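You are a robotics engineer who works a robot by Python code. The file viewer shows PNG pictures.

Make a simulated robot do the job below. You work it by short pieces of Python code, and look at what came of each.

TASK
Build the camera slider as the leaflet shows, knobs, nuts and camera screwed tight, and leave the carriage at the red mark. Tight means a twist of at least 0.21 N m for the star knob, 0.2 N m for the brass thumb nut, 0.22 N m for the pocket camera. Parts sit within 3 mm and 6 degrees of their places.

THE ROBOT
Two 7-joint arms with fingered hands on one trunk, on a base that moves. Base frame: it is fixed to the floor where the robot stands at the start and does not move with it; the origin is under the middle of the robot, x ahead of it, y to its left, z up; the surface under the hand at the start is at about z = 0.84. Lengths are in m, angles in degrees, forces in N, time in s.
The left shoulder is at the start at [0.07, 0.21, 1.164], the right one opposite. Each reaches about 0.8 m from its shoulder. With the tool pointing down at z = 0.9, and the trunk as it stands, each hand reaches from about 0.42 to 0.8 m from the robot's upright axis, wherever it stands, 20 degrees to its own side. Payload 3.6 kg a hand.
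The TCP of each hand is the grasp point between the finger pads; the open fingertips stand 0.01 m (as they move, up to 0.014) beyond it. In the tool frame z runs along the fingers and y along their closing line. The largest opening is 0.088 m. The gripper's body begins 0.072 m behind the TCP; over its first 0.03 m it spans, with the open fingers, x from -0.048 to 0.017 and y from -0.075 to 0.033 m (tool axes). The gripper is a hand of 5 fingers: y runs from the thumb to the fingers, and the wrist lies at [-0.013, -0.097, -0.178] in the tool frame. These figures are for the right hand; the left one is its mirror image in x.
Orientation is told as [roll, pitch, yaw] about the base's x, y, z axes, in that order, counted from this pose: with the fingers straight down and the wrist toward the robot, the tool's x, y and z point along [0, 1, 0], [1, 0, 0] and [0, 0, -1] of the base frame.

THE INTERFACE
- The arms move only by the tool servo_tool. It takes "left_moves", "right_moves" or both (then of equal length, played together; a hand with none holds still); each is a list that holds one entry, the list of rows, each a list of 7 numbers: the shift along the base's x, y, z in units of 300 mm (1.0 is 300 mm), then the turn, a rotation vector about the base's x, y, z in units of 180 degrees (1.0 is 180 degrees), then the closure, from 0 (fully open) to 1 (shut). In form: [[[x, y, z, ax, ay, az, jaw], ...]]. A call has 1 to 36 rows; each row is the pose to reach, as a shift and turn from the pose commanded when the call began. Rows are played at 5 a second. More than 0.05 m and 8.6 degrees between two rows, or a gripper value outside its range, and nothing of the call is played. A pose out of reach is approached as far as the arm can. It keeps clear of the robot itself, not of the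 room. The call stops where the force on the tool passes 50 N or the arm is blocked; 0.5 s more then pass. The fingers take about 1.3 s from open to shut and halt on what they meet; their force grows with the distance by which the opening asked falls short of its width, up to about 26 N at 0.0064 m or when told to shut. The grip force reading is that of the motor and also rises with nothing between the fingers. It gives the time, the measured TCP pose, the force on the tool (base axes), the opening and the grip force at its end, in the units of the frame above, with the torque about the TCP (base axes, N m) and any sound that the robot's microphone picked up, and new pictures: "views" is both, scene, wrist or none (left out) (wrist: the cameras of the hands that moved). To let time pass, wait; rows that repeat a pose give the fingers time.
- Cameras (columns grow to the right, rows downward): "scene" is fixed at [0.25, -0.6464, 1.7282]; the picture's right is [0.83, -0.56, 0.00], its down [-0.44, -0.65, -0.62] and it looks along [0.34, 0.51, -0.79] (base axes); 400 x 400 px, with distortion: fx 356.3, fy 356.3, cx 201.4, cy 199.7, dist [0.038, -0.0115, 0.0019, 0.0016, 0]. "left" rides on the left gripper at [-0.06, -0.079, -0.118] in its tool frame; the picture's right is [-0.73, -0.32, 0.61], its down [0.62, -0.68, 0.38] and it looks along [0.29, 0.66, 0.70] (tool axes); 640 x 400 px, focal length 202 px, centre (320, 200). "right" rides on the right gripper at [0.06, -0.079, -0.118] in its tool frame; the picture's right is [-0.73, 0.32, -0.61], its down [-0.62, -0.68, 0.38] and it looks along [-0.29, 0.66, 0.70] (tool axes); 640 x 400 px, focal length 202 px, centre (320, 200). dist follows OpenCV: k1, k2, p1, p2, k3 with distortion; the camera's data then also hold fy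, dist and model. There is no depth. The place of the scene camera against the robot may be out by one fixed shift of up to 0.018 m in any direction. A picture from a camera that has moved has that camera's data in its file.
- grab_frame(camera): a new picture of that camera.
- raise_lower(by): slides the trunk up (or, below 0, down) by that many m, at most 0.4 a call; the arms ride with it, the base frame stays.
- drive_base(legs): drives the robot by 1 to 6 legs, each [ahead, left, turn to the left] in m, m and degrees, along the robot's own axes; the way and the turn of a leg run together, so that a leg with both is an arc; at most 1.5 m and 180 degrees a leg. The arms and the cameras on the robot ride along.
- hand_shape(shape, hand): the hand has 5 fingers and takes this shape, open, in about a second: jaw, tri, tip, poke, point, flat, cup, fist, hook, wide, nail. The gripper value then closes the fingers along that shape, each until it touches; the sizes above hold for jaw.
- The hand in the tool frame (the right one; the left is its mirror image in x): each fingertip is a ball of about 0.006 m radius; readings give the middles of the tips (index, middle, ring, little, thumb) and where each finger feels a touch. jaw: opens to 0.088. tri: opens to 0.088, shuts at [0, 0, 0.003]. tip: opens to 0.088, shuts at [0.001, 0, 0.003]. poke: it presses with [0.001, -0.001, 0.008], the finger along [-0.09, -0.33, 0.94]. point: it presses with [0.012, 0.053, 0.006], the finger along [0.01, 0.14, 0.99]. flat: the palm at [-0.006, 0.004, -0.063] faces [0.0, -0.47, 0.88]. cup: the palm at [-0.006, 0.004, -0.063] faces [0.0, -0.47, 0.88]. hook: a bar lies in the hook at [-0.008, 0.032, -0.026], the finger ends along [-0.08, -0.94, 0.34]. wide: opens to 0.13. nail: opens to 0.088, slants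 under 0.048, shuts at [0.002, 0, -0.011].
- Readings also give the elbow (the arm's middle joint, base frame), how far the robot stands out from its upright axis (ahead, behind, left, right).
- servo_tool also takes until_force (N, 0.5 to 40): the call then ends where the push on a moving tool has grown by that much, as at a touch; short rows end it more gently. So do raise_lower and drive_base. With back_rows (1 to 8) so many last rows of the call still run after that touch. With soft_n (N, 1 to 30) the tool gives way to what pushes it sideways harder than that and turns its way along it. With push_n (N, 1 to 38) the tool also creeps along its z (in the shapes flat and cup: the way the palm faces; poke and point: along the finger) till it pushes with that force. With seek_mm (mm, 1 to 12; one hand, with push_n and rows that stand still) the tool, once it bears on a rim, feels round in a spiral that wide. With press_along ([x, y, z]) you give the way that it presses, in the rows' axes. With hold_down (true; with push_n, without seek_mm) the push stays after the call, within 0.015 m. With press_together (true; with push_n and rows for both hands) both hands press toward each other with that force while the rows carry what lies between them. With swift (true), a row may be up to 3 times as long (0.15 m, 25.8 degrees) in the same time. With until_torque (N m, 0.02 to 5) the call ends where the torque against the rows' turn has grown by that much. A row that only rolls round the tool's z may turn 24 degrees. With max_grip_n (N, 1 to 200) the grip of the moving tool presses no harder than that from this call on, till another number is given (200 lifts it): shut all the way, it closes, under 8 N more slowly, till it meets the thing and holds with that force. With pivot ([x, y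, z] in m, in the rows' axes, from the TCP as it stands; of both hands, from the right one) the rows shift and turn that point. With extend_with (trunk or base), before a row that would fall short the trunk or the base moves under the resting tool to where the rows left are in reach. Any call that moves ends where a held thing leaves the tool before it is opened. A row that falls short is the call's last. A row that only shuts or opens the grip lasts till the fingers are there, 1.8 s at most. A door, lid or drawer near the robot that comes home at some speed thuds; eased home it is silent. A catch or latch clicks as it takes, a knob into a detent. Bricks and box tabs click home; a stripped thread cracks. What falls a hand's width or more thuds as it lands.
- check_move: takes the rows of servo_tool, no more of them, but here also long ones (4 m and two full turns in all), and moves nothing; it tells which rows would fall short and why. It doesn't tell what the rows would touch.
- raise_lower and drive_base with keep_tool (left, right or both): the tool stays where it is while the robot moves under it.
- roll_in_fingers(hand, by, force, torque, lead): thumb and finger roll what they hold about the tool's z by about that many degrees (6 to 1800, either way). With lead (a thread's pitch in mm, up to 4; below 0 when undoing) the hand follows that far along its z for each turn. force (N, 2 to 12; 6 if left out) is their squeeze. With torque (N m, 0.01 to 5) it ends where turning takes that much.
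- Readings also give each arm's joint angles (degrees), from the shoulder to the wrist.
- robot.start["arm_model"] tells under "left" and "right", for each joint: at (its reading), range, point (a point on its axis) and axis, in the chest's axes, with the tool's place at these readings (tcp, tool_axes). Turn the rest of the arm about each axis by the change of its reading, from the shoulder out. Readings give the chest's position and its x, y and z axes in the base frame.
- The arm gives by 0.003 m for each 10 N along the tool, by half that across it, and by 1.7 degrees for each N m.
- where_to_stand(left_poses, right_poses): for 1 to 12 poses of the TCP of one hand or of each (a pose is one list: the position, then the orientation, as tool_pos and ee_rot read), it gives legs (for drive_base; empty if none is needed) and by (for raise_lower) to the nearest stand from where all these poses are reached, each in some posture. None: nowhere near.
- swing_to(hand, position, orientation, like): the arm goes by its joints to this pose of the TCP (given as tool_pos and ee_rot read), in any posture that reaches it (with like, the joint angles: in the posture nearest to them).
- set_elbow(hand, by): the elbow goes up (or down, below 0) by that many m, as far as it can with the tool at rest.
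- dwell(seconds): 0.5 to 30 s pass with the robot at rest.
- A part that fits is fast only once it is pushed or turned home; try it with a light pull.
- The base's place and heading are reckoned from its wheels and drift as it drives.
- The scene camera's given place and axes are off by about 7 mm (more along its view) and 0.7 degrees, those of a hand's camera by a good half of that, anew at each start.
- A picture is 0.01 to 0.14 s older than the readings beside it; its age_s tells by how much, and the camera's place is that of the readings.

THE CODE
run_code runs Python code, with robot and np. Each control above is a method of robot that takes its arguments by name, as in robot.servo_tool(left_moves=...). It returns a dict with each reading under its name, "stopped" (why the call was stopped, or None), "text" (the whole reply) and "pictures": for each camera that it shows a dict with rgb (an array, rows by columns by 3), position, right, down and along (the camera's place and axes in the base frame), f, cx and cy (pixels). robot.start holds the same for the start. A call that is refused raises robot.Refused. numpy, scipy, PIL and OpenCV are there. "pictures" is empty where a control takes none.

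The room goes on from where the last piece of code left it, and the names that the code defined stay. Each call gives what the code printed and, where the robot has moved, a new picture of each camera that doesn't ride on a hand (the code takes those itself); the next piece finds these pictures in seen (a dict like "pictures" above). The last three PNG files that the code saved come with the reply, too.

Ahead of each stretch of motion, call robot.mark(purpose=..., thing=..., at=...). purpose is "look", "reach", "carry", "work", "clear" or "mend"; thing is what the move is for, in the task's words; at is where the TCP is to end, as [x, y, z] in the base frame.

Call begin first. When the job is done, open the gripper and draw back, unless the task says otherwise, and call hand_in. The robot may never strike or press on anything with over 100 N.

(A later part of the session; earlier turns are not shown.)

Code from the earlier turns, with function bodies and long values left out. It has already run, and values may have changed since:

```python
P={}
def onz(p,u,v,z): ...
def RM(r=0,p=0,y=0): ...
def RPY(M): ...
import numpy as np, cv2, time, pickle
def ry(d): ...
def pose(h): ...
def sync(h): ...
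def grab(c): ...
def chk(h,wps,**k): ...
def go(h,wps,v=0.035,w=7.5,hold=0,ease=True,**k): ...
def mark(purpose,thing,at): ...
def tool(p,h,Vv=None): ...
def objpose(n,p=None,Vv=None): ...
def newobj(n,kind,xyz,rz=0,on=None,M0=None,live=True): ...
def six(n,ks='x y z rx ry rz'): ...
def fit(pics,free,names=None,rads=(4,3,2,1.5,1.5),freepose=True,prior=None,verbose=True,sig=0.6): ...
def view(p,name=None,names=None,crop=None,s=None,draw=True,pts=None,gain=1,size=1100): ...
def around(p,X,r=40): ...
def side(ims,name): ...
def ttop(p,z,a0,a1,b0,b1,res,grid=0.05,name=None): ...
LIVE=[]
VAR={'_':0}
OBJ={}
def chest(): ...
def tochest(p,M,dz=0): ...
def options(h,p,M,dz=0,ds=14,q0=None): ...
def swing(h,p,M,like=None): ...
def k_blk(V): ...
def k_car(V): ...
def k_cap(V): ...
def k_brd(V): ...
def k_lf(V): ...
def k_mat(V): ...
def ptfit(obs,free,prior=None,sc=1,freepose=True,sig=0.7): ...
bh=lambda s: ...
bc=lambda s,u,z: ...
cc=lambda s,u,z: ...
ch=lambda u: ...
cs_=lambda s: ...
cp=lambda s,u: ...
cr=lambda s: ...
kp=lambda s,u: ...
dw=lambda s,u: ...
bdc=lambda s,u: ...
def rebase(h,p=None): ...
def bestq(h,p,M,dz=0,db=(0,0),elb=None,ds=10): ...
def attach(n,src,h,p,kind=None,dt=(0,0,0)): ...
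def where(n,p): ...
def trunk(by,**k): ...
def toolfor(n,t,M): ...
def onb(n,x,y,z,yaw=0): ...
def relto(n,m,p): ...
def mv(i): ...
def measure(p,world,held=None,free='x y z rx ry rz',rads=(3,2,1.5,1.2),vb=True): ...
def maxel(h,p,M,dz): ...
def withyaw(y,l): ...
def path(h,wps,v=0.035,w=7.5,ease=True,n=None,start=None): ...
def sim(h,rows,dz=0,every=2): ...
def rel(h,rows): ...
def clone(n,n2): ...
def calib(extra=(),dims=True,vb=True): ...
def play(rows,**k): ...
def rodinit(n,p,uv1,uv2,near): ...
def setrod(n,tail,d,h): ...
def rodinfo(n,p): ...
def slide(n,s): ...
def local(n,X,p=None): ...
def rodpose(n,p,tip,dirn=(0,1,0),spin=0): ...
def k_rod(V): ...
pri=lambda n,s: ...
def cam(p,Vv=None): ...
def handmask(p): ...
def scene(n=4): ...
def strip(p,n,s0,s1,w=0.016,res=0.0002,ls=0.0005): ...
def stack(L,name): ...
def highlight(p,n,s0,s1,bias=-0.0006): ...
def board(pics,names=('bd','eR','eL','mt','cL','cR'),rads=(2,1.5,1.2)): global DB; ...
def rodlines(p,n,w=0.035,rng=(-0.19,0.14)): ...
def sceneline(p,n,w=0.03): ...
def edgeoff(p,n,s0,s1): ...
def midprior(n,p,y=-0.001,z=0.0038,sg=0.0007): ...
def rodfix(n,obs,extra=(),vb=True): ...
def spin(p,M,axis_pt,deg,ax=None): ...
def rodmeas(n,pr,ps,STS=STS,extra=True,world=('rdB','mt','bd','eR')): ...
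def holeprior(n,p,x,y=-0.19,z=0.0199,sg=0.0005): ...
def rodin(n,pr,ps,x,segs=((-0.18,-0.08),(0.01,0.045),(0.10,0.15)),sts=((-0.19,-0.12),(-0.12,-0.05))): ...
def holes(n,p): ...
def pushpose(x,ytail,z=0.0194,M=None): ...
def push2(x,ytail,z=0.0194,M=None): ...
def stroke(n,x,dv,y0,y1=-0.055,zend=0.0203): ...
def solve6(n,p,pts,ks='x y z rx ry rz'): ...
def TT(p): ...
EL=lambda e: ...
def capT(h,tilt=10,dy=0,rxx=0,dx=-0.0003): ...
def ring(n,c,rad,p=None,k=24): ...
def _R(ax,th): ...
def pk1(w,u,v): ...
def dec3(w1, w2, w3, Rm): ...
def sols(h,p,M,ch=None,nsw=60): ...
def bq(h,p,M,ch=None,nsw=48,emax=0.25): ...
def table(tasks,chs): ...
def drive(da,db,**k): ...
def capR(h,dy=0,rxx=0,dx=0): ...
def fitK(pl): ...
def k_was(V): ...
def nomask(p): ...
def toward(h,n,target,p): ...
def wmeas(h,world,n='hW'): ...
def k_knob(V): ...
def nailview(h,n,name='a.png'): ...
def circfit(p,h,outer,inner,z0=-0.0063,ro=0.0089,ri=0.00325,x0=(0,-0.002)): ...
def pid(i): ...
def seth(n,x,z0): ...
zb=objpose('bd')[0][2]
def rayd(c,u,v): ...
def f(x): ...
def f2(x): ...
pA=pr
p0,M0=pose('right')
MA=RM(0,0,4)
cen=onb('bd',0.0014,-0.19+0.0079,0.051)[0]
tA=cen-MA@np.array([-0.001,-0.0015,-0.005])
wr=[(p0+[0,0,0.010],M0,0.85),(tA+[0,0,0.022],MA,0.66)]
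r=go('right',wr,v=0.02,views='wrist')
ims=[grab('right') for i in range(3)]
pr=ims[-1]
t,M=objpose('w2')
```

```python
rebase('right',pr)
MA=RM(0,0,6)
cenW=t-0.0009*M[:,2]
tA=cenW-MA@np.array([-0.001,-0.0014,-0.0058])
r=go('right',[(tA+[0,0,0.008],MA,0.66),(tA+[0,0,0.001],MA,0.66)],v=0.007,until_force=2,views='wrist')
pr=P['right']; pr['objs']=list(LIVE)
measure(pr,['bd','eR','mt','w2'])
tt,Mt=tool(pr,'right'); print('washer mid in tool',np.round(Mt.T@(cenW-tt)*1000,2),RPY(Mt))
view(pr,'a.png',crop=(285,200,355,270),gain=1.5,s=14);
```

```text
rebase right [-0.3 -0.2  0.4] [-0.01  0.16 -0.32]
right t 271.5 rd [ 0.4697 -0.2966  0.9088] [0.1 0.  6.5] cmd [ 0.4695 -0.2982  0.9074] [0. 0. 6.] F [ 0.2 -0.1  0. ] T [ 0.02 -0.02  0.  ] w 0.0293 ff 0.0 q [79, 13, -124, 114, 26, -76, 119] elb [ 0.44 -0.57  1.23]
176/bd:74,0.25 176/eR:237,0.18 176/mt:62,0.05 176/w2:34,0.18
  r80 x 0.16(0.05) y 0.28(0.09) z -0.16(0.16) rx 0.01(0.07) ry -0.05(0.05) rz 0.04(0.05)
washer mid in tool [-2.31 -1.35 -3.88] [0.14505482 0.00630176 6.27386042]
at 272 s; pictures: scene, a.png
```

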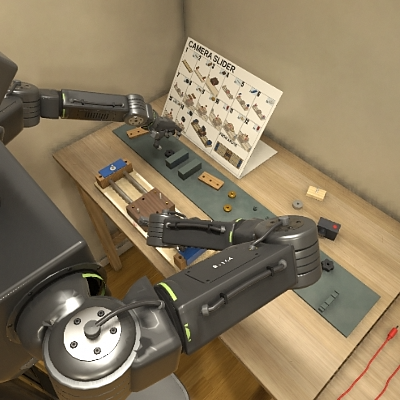

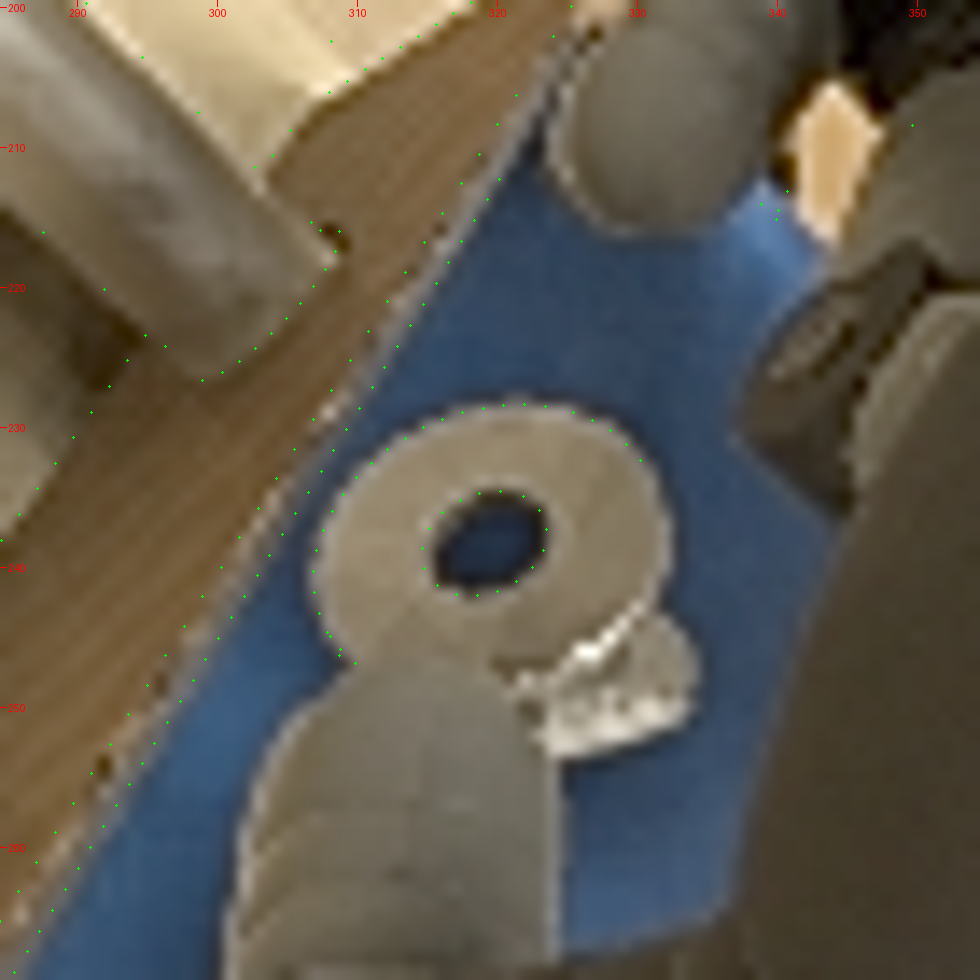

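```python
p0,M0=pose('right')
tg=p0+M0@np.array([-0.0016,0,0.0020])
r=play({'right':[(tg,M0,0.69),(tg,M0,0.73)]},views='wrist')
pr=P['right']; pr['objs']=list(LIVE)
measure(pr,['bd','eR','mt','w2'])
tt,Mt=tool(pr,'right'); print('washer mid in tool',np.round(Mt.T@(cenW-tt)*1000,2),r['right_fingertips'])
view(pr,'a.png',crop=(285,200,355,270),gain=1.5,s=14);
```

```text
right t 272.8 rd [ 0.4693 -0.2995  0.9065] [0.1 0.  6.5] cmd [ 0.4697 -0.2998  0.9054] [0. 0. 6.] F [-0.6 -0.2 -0.1] T [-0.01  0.01  0.02] w 0.0252 ff 0.1 q [79, 13, -125, 114, 26, -76, 119] elb [ 0.44 -0.57  1.23]
177/bd:64,0.20 177/eR:243,0.17 177/mt:62,0.07 177/w2:41,0.19
  r81 x 0.02(0.05) y -0.42(0.08) z 0.10(0.16) rx 0.03(0.06) ry -0.04(0.05) rz 0.03(0.04)
washer mid in tool [ 0.58 -1.18 -6.37] [[0.002, 0.0175, -0.0115], [-0.0071, -0.0037, -0.0387], [-0.0215, -0.0057, -0.0459], [-0.0306, -0.0071, -0.0522], [0.001, -0.0195, -0.0117]]
at 273 s; pictures: scene, a.png
```

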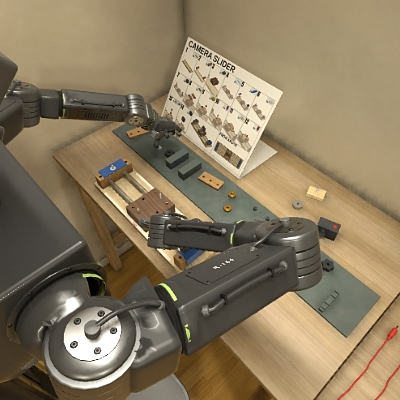

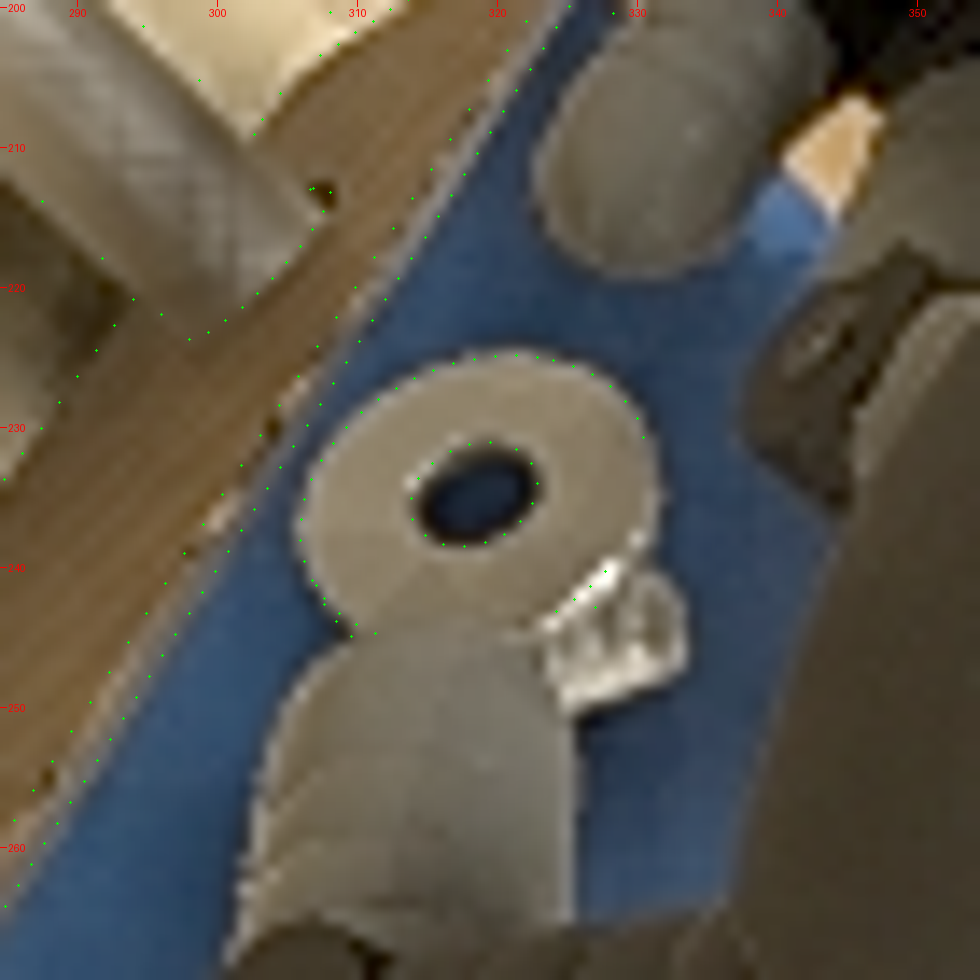

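```python
p0,M0=pose('right')
r=play({'right':[(p0,M0,0.77),(p0,M0,1.0)]},max_grip_n=3,views='wrist')
pr=P['right']; pr['objs']=list(LIVE)
measure(pr,['bd','eR','mt'])
print(r['right_fingertips'])
view(pr,'a.png',crop=(285,200,355,270),gain=1.5,s=14);
```

```text
right t 274.6 rd [ 0.4693 -0.2996  0.9066] [0.1 0.  6.5] cmd [ 0.4697 -0.2998  0.9054] [0. 0. 6.] F [-0.4 -0.1 -0.2] T [ 0.03 -0.01  0.03] w 0.0127 ff 3.0 q [79, 13, -125, 114, 26, -76, 119] elb [ 0.44 -0.57  1.23]
  > left_mean force: [-0.13, 0.03, -0.06] | right_mean force: [0.09, 0.15, 0.25] | right_touch: [[0.0011, 0.0072, -0.0058], -, -, -, [0.0013, -0.0101, -0.0064]]
178/bd:69,0.18 178/eR:243,0.16 178/mt:63,0.08
  r82 x -0.04(0.05) y -0.38(0.10) z 0.12(0.20) rx 0.01(0.07) ry -0.03(0.05) rz 0.03(0.04)
[[0.0028, 0.0109, -0.0103], [-0.0072, -0.003, -0.0431], [-0.0215, -0.0051, -0.0505], [-0.0307, -0.0063, -0.0544], [0.0018, -0.014, -0.0112]]
at 275 s; pictures: scene, a.png
```

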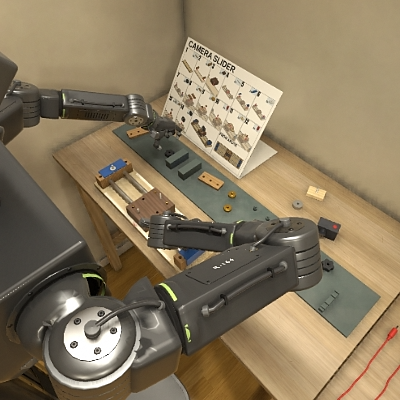

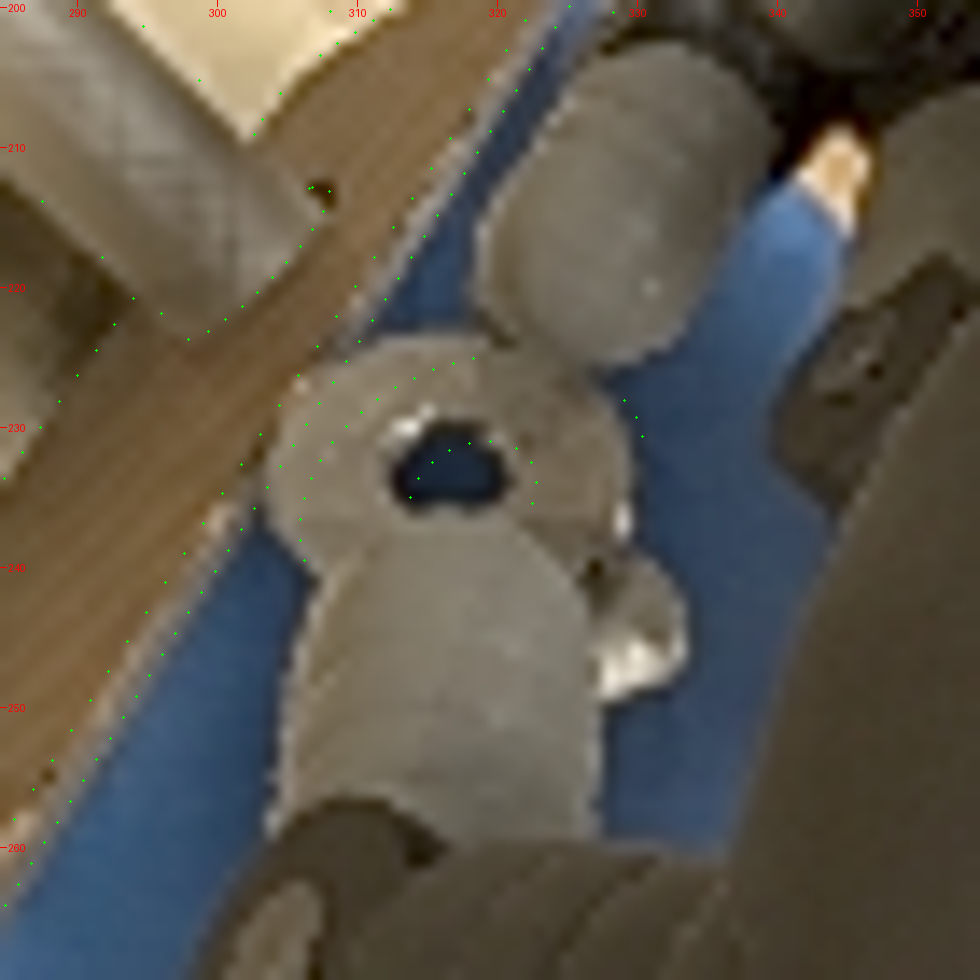

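```python
p0,M0=pose('right')
mark('carry','washer',onb('bd',0,-0.19,0.06)[0])
r=play({'right':[(p0+d,M0,1) for d in ([0,0.0003,0.002],[0,0.0005,0.007],[0,0,0.013],[0,-0.002,0.018])]},views='wrist')
ims=[grab('right') for i in range(3)]
pr=ims[-1]; pr['rgb']=np.mean([i['rgb'].astype(float) for i in ims],0).astype(np.uint8); pr['objs']=[n for n in LIVE if n!='w2']
measure(pr,['bd','eR','mt'])
print(r['right_fingertips'],[i['t'] for i in ims])
view(pr,'a.png',crop=(298,215,336,250),gain=1.5,s=26,draw=False);
```

```text
right t 276.0 rd [ 0.4688 -0.3     0.9235] [0.1 0.1 6.5] cmd [ 0.4697 -0.3018  0.9234] [0. 0. 6.] F [-0.2 -0.2 -0.2] T [ 0.05 -0.05 -0.02] w 0.0115 ff 2.7 q [82, 14, -124, 116, 28, -77, 119] elb [ 0.44 -0.57  1.25]
  > right_touch: [[0.0005, 0.0066, -0.0055], -, -, -, [0.0006, -0.0095, -0.006]]
182/bd:66,0.28 182/eR:233,0.17 182/mt:67,0.07
  r83 x -0.20(0.06) y -0.45(0.11) z -0.43(0.24) rx 0.03(0.07) ry -0.04(0.06) rz 0.04(0.05)
[[0.0025, 0.011, -0.0095], [-0.0072, -0.003, -0.0431], [-0.0215, -0.0051, -0.0505], [-0.0309, -0.0063, -0.0552], [0.0018, -0.014, -0.0112]] [276.0, 276.0, 276.0]
at 276 s; pictures: scene, a.png
```

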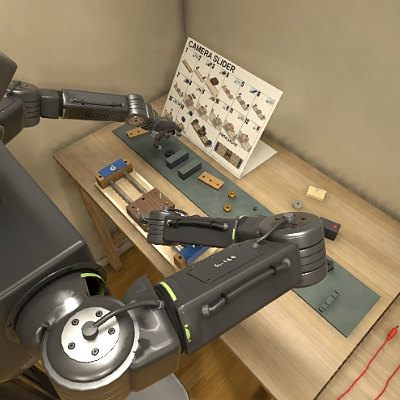

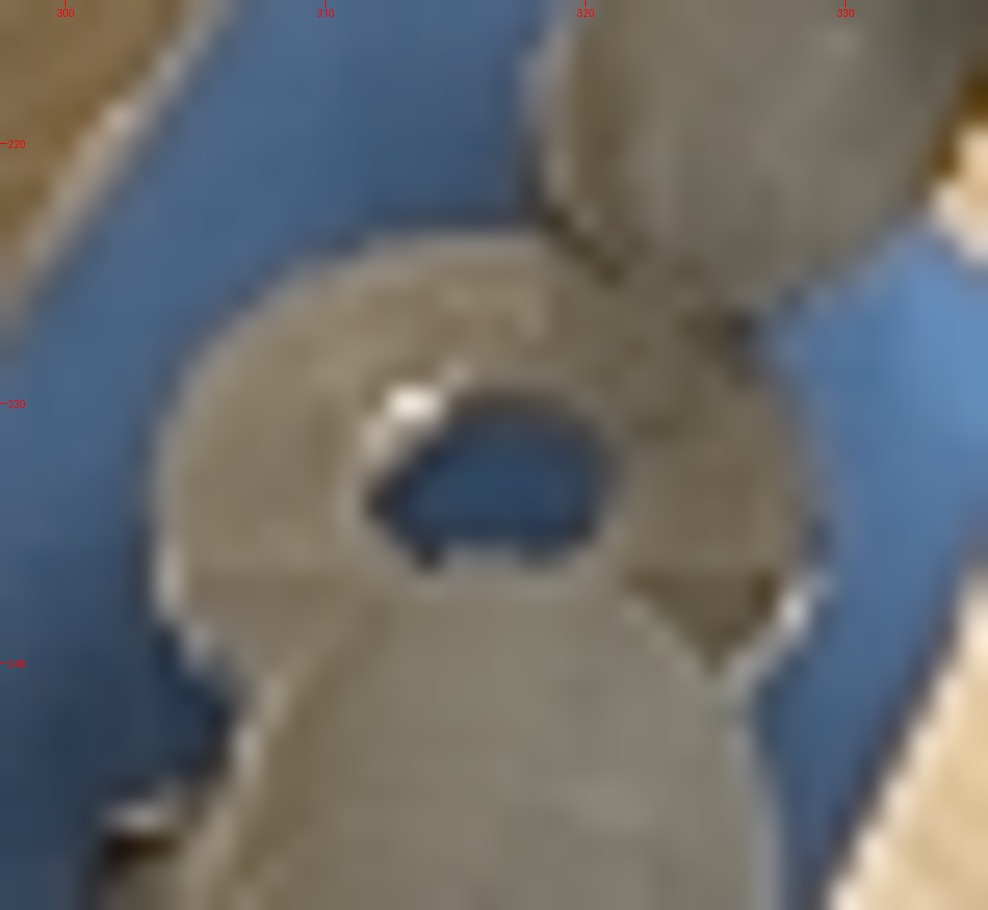

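```python
outer=[(303.4,234),(304.6,229),(308.5,225.2),(315.5,223.3),(327,228.5),(328.8,233.5),(328,238.3),(305,239.3)]
inner=[(311.5,233.3),(316.5,228.8),(321.5,232.5),(313.8,236.4),(320.3,235.9)]
for z0 in (-0.0055,-0.0065,-0.0075):
    xb=circfit(pr,'right',outer,inner,z0=z0)
xb=circfit(pr,'right',outer,inner,z0=-0.0065)
newobj('hW','was',(0,0,0),on='right') if 'hW' not in OBJ else None
print(OBJ['hW']['on']); seth('hW',xb,-0.0065)
LIVE.remove('w2'); LIVE.append('hW'); pr['objs']=list(LIVE)
fit([pr],six('hW','x y rx ry'),names=['hW'],rads=(1.2,1.0),freepose=False)
t,M=objpose('hW',pr); tt,Mt=tool(pr,'right'); print('normal world',np.round(M[:,2],3),'mid in tool',np.round(Mt.T@(t-0.0009*M[:,2]-tt)*1000,2))
view(pr,'a.png',crop=(298,215,336,250),gain=1.5,s=26);
```

```text
[  2.55  -0.27   0.9  -37.86] [ 0.07  0.06 -0.06 -0.24 -0.2  -0.17  0.06  0.29  0.09  0.53  0.45 -0.1   0.25  0.02 -0.11]
[  3.05  -0.95   2.36 -38.19] [-0.01 -0.01 -0.08 -0.2  -0.25 -0.25 -0.    0.25  0.06  0.53  0.42 -0.08  0.24  0.05 -0.11]
[  3.56  -1.64   3.79 -38.48] [-0.09 -0.08 -0.09 -0.16 -0.3  -0.33 -0.06  0.22  0.04  0.54  0.38 -0.06  0.24  0.08 -0.12]
[  3.05  -0.95   2.36 -38.19] [-0.01 -0.01 -0.08 -0.2  -0.25 -0.25 -0.    0.25  0.06  0.53  0.42 -0.08  0.24  0.05 -0.11]
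right
182/hW:36,0.14
  hW x 3.11(0.18) y -0.97(0.17) rx 1.42(2.65) ry 3.90(2.96)
normal world [-0.018  0.671  0.742] mid in tool [ 2.51 -1.02 -5.83]
at 276 s; pictures: a.png
```

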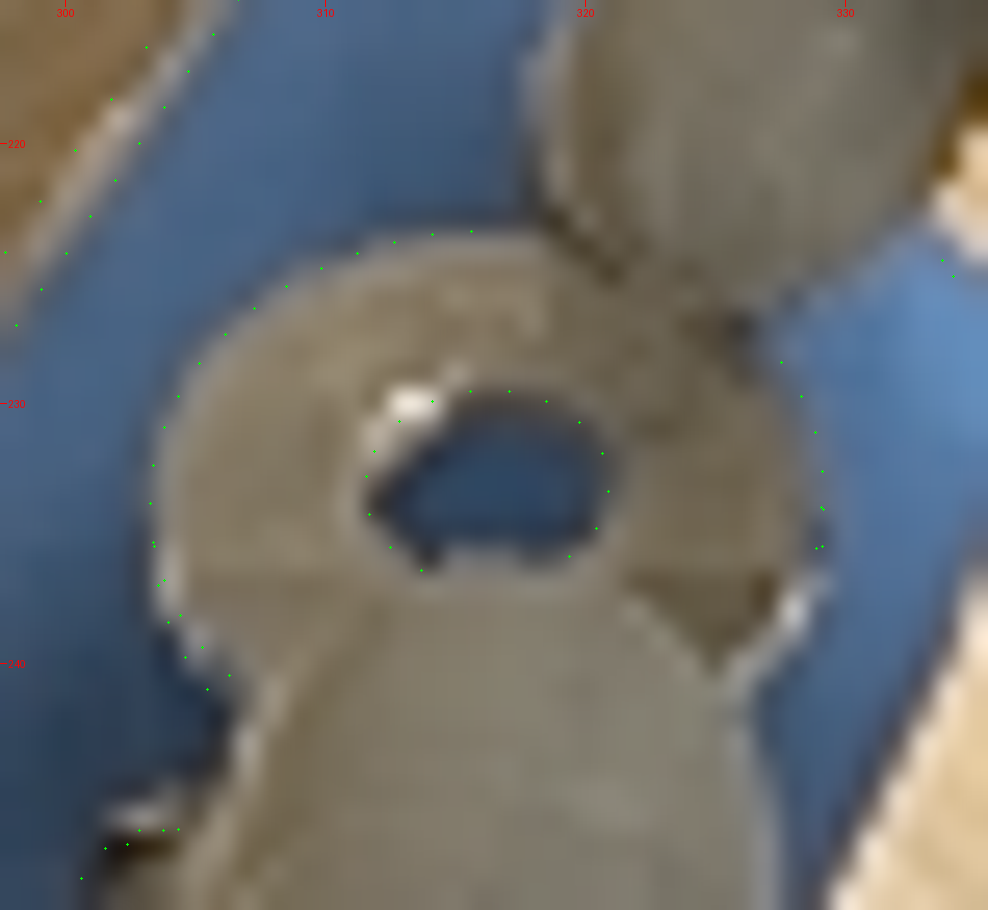

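```python
rebase('right',pr)
VAR['hW.z']=-0.0070
fit([pr],six('hW','x y'),names=['hW'],rads=(1.2,1.0),freepose=False)
offW=np.array([VAR['hW.x'],VAR['hW.y'],VAR['hW.z']]); print(offW)
p0,M0=pose('right'); c0=p0+M0@offW
c1=onb('bd',-0.0002,-0.1903,0.0655)[0]
wr=[]
for s in (0.33,0.66,1.0):
    Mi=RM(0,0,6+6*s)@ry(-40*s*-1*-1) if False else RM(0,0,6+6*s)@ry(40*s)
    wr.append((c0+(c1-c0)*s-Mi@offW+[0,0,0.002*np.sin(np.pi*s)],Mi,1))
Mn=wr[-1][1]; tt,Mt=tool(pr,'right'); Nn=Mn@Mt.T@objpose('hW',pr)[1][:,2]
print('normal after',np.round(Nn,2),'tool z',np.round(Mn[:,2],2)); print(bq('right',wr[-1][0],Mn)); print(chk('right',wr))
```

```text
rebase right [-0.7  0.8 -0.2] [0.12 0.02 0.31]
182/hW:36,0.12
  hW x 3.32(0.12) y -1.28(0.15)
[ 0.00331587 -0.0012773  -0.007     ]
normal after [0.05 0.05 1.  ] tool z [-0.13  0.63 -0.77]
(29, [65, 40, -115, 115, -8, -32, 134], [0.37, -0.7, 1.19])
every row is in reach
right fingertips at the last pose, as now bent (base frame): [[0.519, -0.233, 0.93], [0.516, -0.266, 0.949], [0.519, -0.281, 0.946], [0.522, -0.291, 0.942], [0.496, -0.244, 0.93]]
at 276 s; pictures: scene
```

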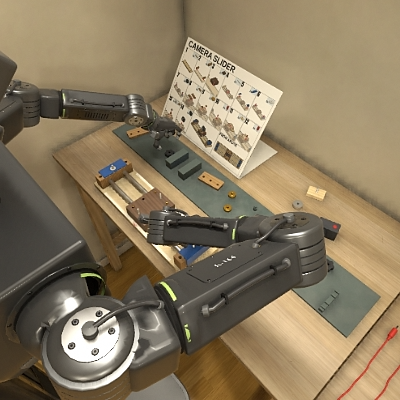

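```python
r=go('right',wr,v=0.02,w=6,views='wrist')
def avg(h,n=3):
    ims=[grab(h) for i in range(n)]
    p=ims[-1]
    if ims[0]['t']==p['t']: p['rgb']=np.mean([i['rgb'].astype(float) for i in ims],0).astype(np.uint8)
    else: print('moving')
    p['objs']=list(LIVE); return p
pr=avg('right')
measure(pr,['bd','eR','mt','kR'])
fit([pr],six('hW','x y rx ry'),names=['hW'],rads=(1.5,1.2,1.0),freepose=False)
relto('hW','bd',pr)
view(pr,'a.png'); view(pr,'b.png',crop=(292,210,342,260),gain=1.5,s=20,pts=ring('bd',(0,-0.19,0.058),0.0022));
```

```text
right t 278.5 rd [ 0.4671 -0.3055  0.9188] [39.8  0.  12.3] cmd [ 0.4671 -0.3055  0.9188] [39.8  0.  12.3] F [ 0.1  0.2 -0.1] T [-0.03  0.    0.02] w 0.0001 ff 0.1 q [67, 40, -117, 115, -9, -33, 136] elb [ 0.37 -0.7   1.2 ]
STOPPED: stopped in row 8 (right hand): the held thing left the tool; the commanded pose is now the measured one
  > stopped in row 8 (right hand): the held thing left the tool; the commanded pose is now the measured one
186/bd:111,0.32 186/eR:112,0.17 186/kR:108,0.14 186/mt:76,0.07
  r84 x -0.65(0.05) y 0.09(0.07) z 0.75(0.23) rx 0.05(0.03) ry -0.07(0.05) rz 0.05(0.03)
186/hW:12,0.18
  hW x 3.42(0.56) y -1.68(0.48) rx 3.31(4.53) ry 4.63(8.30)
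hW in bd [  -0.53 -190.75   65.87] [  5.13   2.91 103.61]
at 278 s; pictures: scene, a.png, b.png
```

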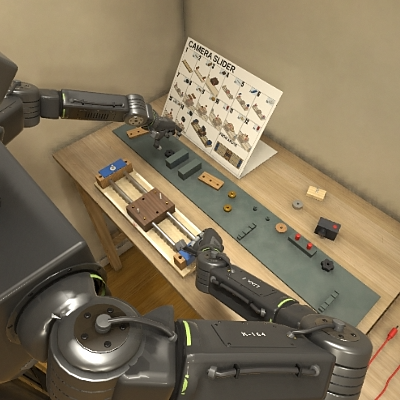

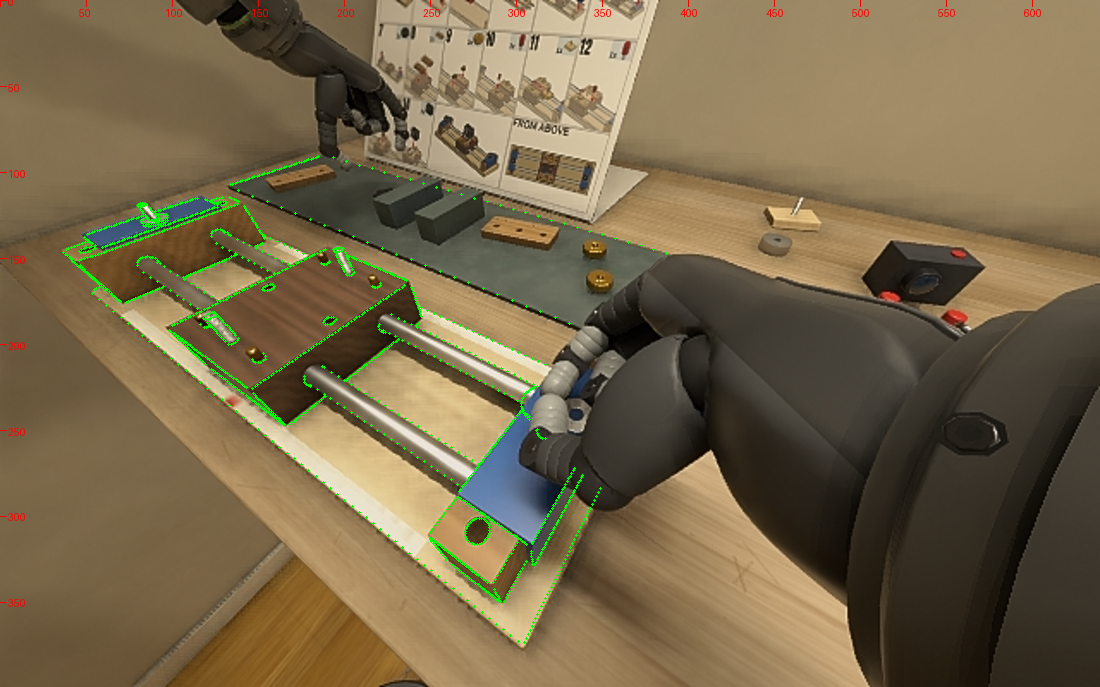

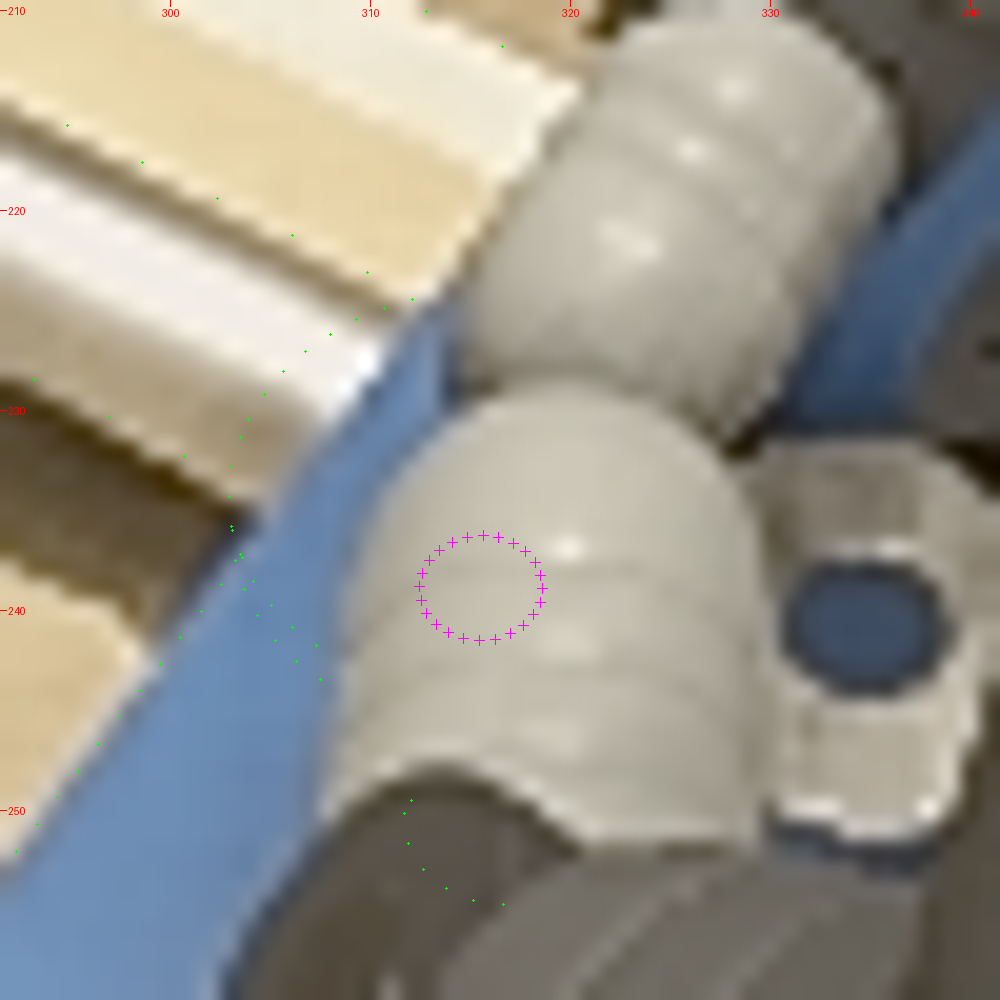

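```python
LIVE.remove('hW')
c=cam(pr); w=local('bd',onz(c,334.7,240.8,zb+0.0447)); print(np.round((w-[0,-0.19,0])*1000,1))
newobj('w2','was',w,on='bd')
ps=scene(); ps['objs']=list(LIVE)
view(ps,'a.png',crop=(170,230,215,275),gain=1.3,draw=False,pts=ring('w2',(0,0,0),0.0089,k=12))
view(pr,'b.png',crop=(312,220,352,260),gain=1.5,s=24,draw=False,pts=np.vstack([ring('w2',(0,0,0),0.0089,k=40),ring('w2',(0,0,0),0.00325,k=12)]));
t,M=tool(pr,'right')
for x in np.array(r['right_fingertips']): print(np.round((local('bd',t+M@x)-[0,-0.19,0])*1000,1))
```

```text
[13.6 -9.2 44.7]
[ 5.5 -1.9 68.2]
[  4.3 -29.6  84.5]
[  4.3 -44.6  80. ]
[  5.4 -55.4  79.6]
[-4.8 -6.  68.3]
at 278 s; pictures: a.png, b.png
```

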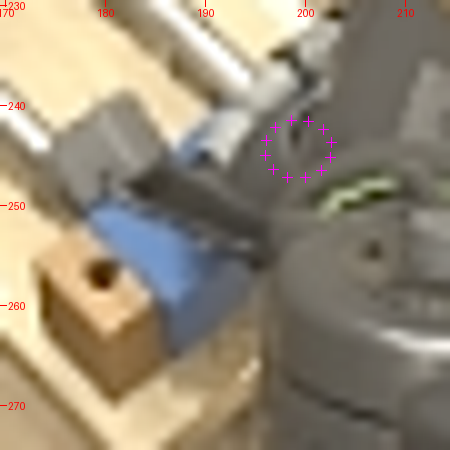

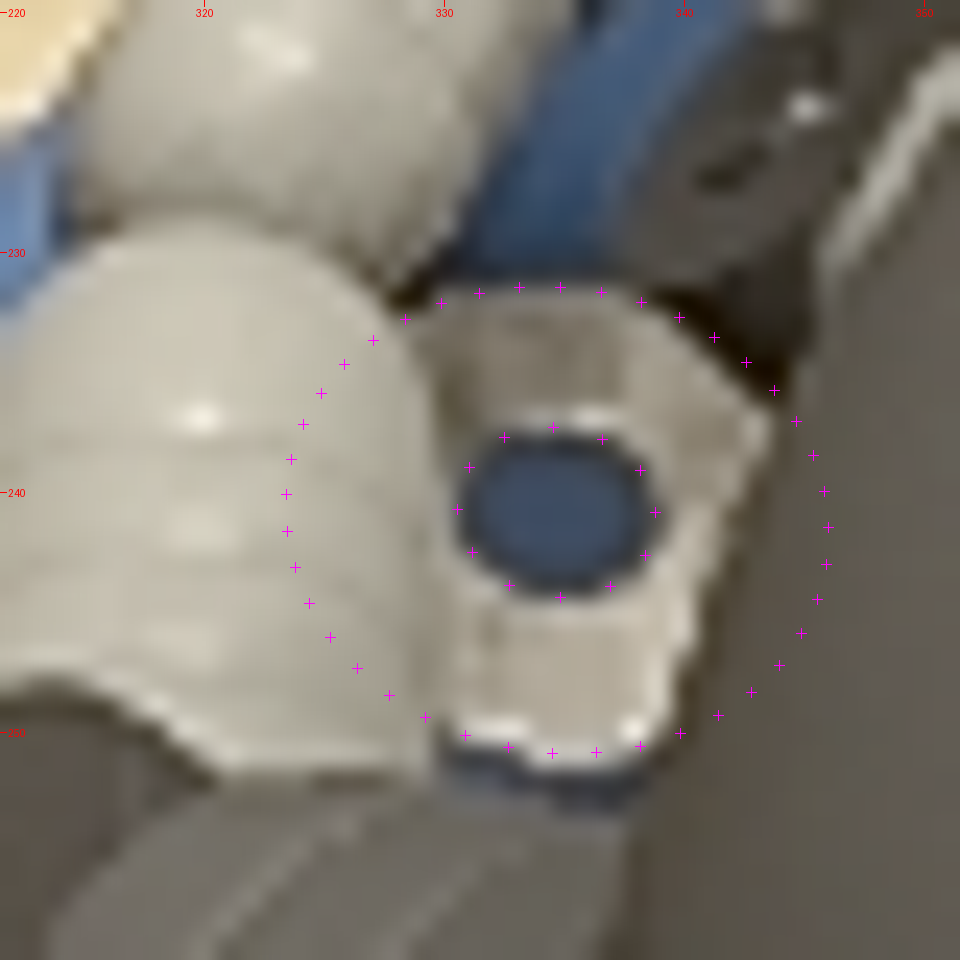

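```python
rebase('right',pr)
MA=RM(0,0,32)
w=objpose('w2')[0]
tW=w-MA@np.array([-0.0008,-0.0016,-0.0065])
p0,M0=pose('right')
wr=[(p0+[0.006,-0.004,0.004],RM(20,0,22),0.75),(tW+[0,0,0.018],MA,0.70),(tW+[0,0,0.005],MA,0.70)]
mark('mend','washer',tW)
r=go('right',wr,v=0.012,views='wrist')
pr=avg('right')
measure(pr,['bd','eR','mt','kR','cc'])
fit([pr],six('w2','x y'),names=['w2'],rads=(2,1.5,1.0),freepose=False)
nailview('right','w2','b.png');
```

```text
rebase right [-0.2  0.4  0.9] [ 0.07  0.02 -0.27]
right t 281.0 rd [ 0.4827 -0.3132  0.9043] [-0.2  0.  32.2] cmd [ 0.4807 -0.3142  0.9046] [ 0.  0. 32.] F [0.6 0.3 0.3] T [ 0.02  0.01 -0.02] w 0.0261 ff 0.0 q [81, 23, -126, 114, 19, -54, 96] elb [ 0.43 -0.62  1.24]
191/bd:142,0.54 191/cc:304,0.18 191/eR:168,0.18 191/kR:127,0.35 191/mt:61,0.26
  r85 x -0.26(0.05) y -0.81(0.05) z -0.97(0.15) rx -0.11(0.05) ry -0.11(0.04) rz -0.06(0.02)
191/w2:36,0.12
  w2 x 13.32(0.14) y -199.29(0.14)
tool [ 0.4823 -0.3148  0.9038] obj in tool [ 0.6 -2.9 -2.3] tips [[1.3, 19.4, -10.4], [2.8, -20.0, -11.3]] touch []
at 281 s; pictures: scene, b.png
```

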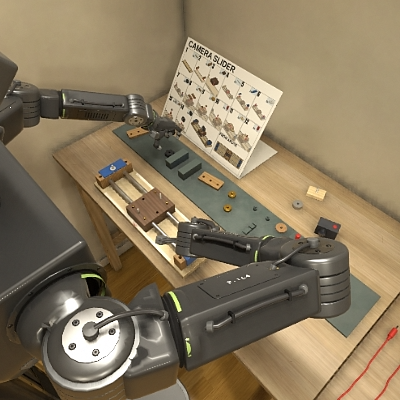

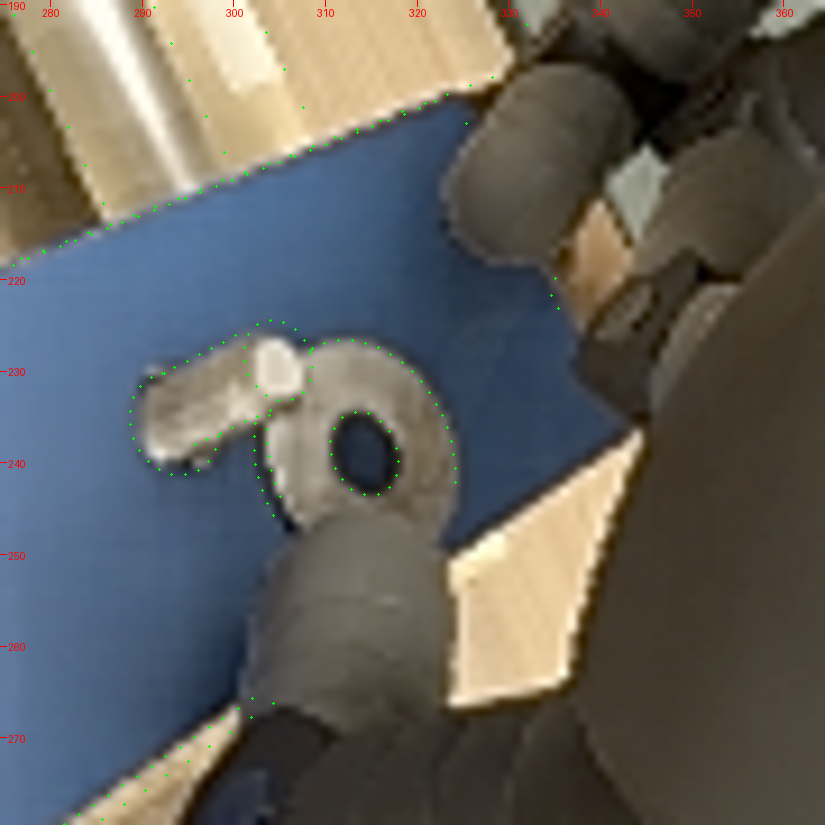

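```python
pB=pr
for p,uv in ((pB,(304.7,229.6)),(pid(127),(308.4,239.7)),(pid(177),(330.5,244.3))):
    print([np.round((local('bd',onz(cam(p),*uv,zb+z))-[0,-0.19,0])*1000,1).tolist() for z in (0.056,0.057,0.058)])
p0,M0=pose('right')
tg=p0+M0@np.array([0.0013,-0.0005,0.0025])
r=go('right',[(tg,M0,0.70)],v=0.003,until_force=2,views='wrist')
pr=P['right']; pr['objs']=list(LIVE)
measure(pr,['bd','eR','mt','kR','cc','w2'])
nailview('right','w2','b.png');
```

```text
[[0.2, -0.4, 56.0], [-0.6, -0.4, 57.0], [-1.4, -0.4, 58.0]]
[[1.9, -2.0, 56.0], [0.9, -1.1, 57.0], [-0.1, -0.2, 58.0]]
[[-0.2, -1.2, 56.0], [-1.0, -0.7, 57.0], [-1.8, -0.2, 58.0]]
right t 281.6 rd [ 0.4808 -0.3127  0.9028] [-0.2  0.  32.2] cmd [ 0.4796 -0.3134  0.9021] [ 0.  0. 32.] F [-0.3 -1.   0. ] T [-0.01 -0.01 -0.01] w 0.0261 ff 0.0 q [81, 23, -126, 114, 18, -54, 96] elb [ 0.43 -0.62  1.24]
192/bd:143,0.47 192/cc:303,0.23 192/eR:168,0.20 192/kR:117,0.35 192/mt:59,0.29 192/w2:34,0.20
  r86 x -0.40(0.05) y -0.35(0.04) z -0.99(0.12) rx -0.07(0.04) ry -0.11(0.04) rz -0.10(0.02)
tool [ 0.4807 -0.3139  0.9011] obj in tool [-1. -2. -5.] tips [[1.3, 19.4, -10.4], [2.8, -20.0, -11.3]] touch []
at 282 s; pictures: scene, b.png
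```

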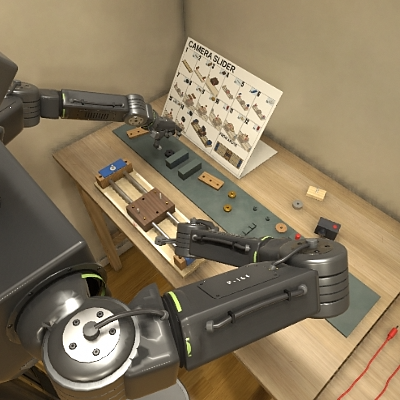

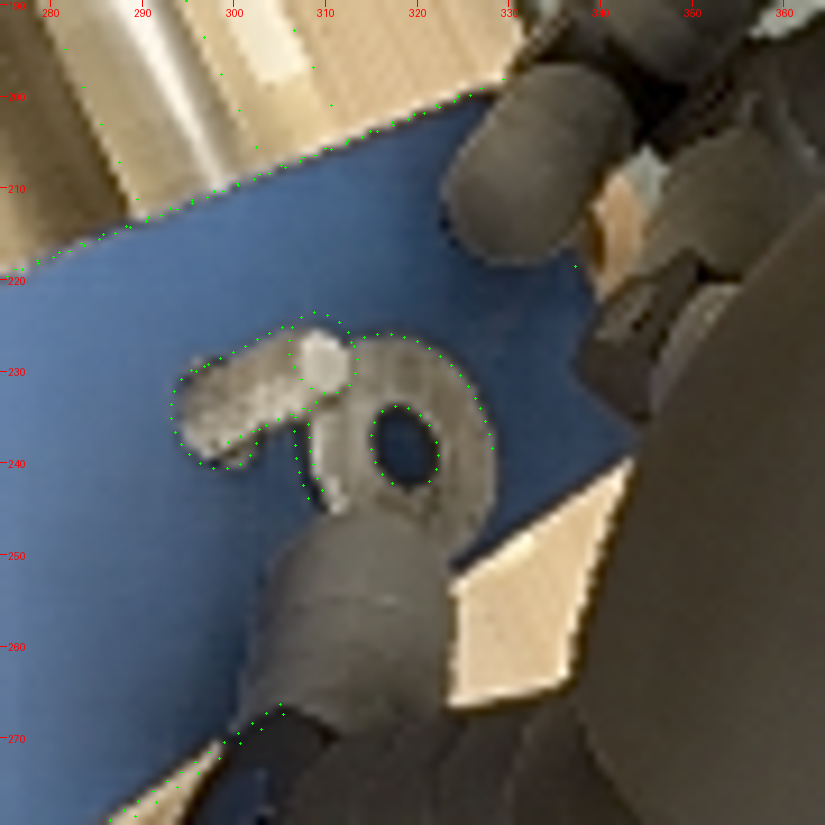

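```python
p0,M0=pose('right')
r=play({'right':[(p0,M0,0.70)]*4+[(p0,M0,1.0)]*2},push_n=3,max_grip_n=5,views='wrist'); sync('right')
pr=P['right']; pr['objs']=list(LIVE)
measure(pr,['bd','eR','mt','kR','cc'])
fit([pr],six('w2','x y'),names=['w2'],rads=(2,1.5,1.2),freepose=False)
nailview('right','w2','a.png')
attach('hW','w2','right',pr)
if 0.009<r['right_grip_width']<0.0145:
    p0,M0=pose('right')
    mark('carry','washer',onb('bd',0,-0.19,0.06)[0])
    r=play({'right':[(p0+[0,0,z],M0,1) for z in (0.004,0.012,0.020)]},max_grip_n=3,views='wrist')
    pr=avg('right'); measure(pr,['bd','eR','mt','kR','cc'])
    nailview('right','hW','b.png'); view(pr,'c.png',crop=(305,218,335,248),gain=1.6,s=30,draw=False)
```

```text
right t 283.4 rd [ 0.4803 -0.3127  0.9015] [-0.1  0.  32.2] cmd [ 0.4803 -0.3127  0.9015] [-0.1  0.  32.2] F [1.4 0.2 3.7] T [ 0.01 -0.04  0.01] w 0.0117 ff 5.2 q [81, 23, -126, 114, 18, -54, 96] elb [ 0.43 -0.62  1.24]
  > left_mean force: [0.06, -0.03, -0.04] | right_mean force: [0.35, 0.23, 2.22] | right_touch: [[0.0038, 0.0068, -0.0046], -, -, -, [0.0013, -0.0113, -0.0051]]
193/bd:145,0.47 193/cc:309,0.20 193/eR:170,0.20 193/kR:113,0.30 193/mt:60,0.40
  r87 x 0.66(0.05) y -0.79(0.04) z -0.92(0.16) rx -0.06(0.05) ry -0.18(0.04) rz -0.13(0.02)
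193/w2:20,0.26
  w2 x 14.24(0.21) y -199.29(0.22)
tool [ 0.4812 -0.3138  0.8998] obj in tool [-1.3 -1.7 -6.3] tips [[2.0, 11.2, -10.3], [2.3, -14.7, -11.2]] touch [[3.8, 6.8, -4.6], [1.3, -11.3, -5.1]]
right t 284.6 rd [ 0.4801 -0.3126  0.9182] [-0.1  0.1 32.2] cmd [ 0.4803 -0.3127  0.9215] [-0.1  0.  32.2] F [0.8 0.3 0.4] T [-0.01  0.03 -0.03] w 0.0116 ff 2.6 q [83, 23, -125, 116, 20, -55, 95] elb [ 0.43 -0.62  1.25]
  > right_touch: [[-0.0013, 0.0061, -0.0059], -, -, -, [0.0008, -0.0115, -0.0051]]
197/bd:148,0.43 197/cc:350,0.19 197/eR:159,0.20 197/kR:131,0.36 197/mt:69,0.30
  r88 x 0.47(0.05) y -0.47(0.05) z -0.92(0.14) rx -0.04(0.04) ry -0.14(0.04) rz -0.07(0.02)
tool [ 0.4805 -0.3138  0.9163] obj in tool [-1.3 -1.7 -6.3] tips [[1.2, 10.0, -10.6], [2.3, -14.7, -11.2]] touch [[-1.3, 6.1, -5.9], [0.8, -11.5, -5.1]]
at 285 s; pictures: scene, a.png, b.png, c.png
```

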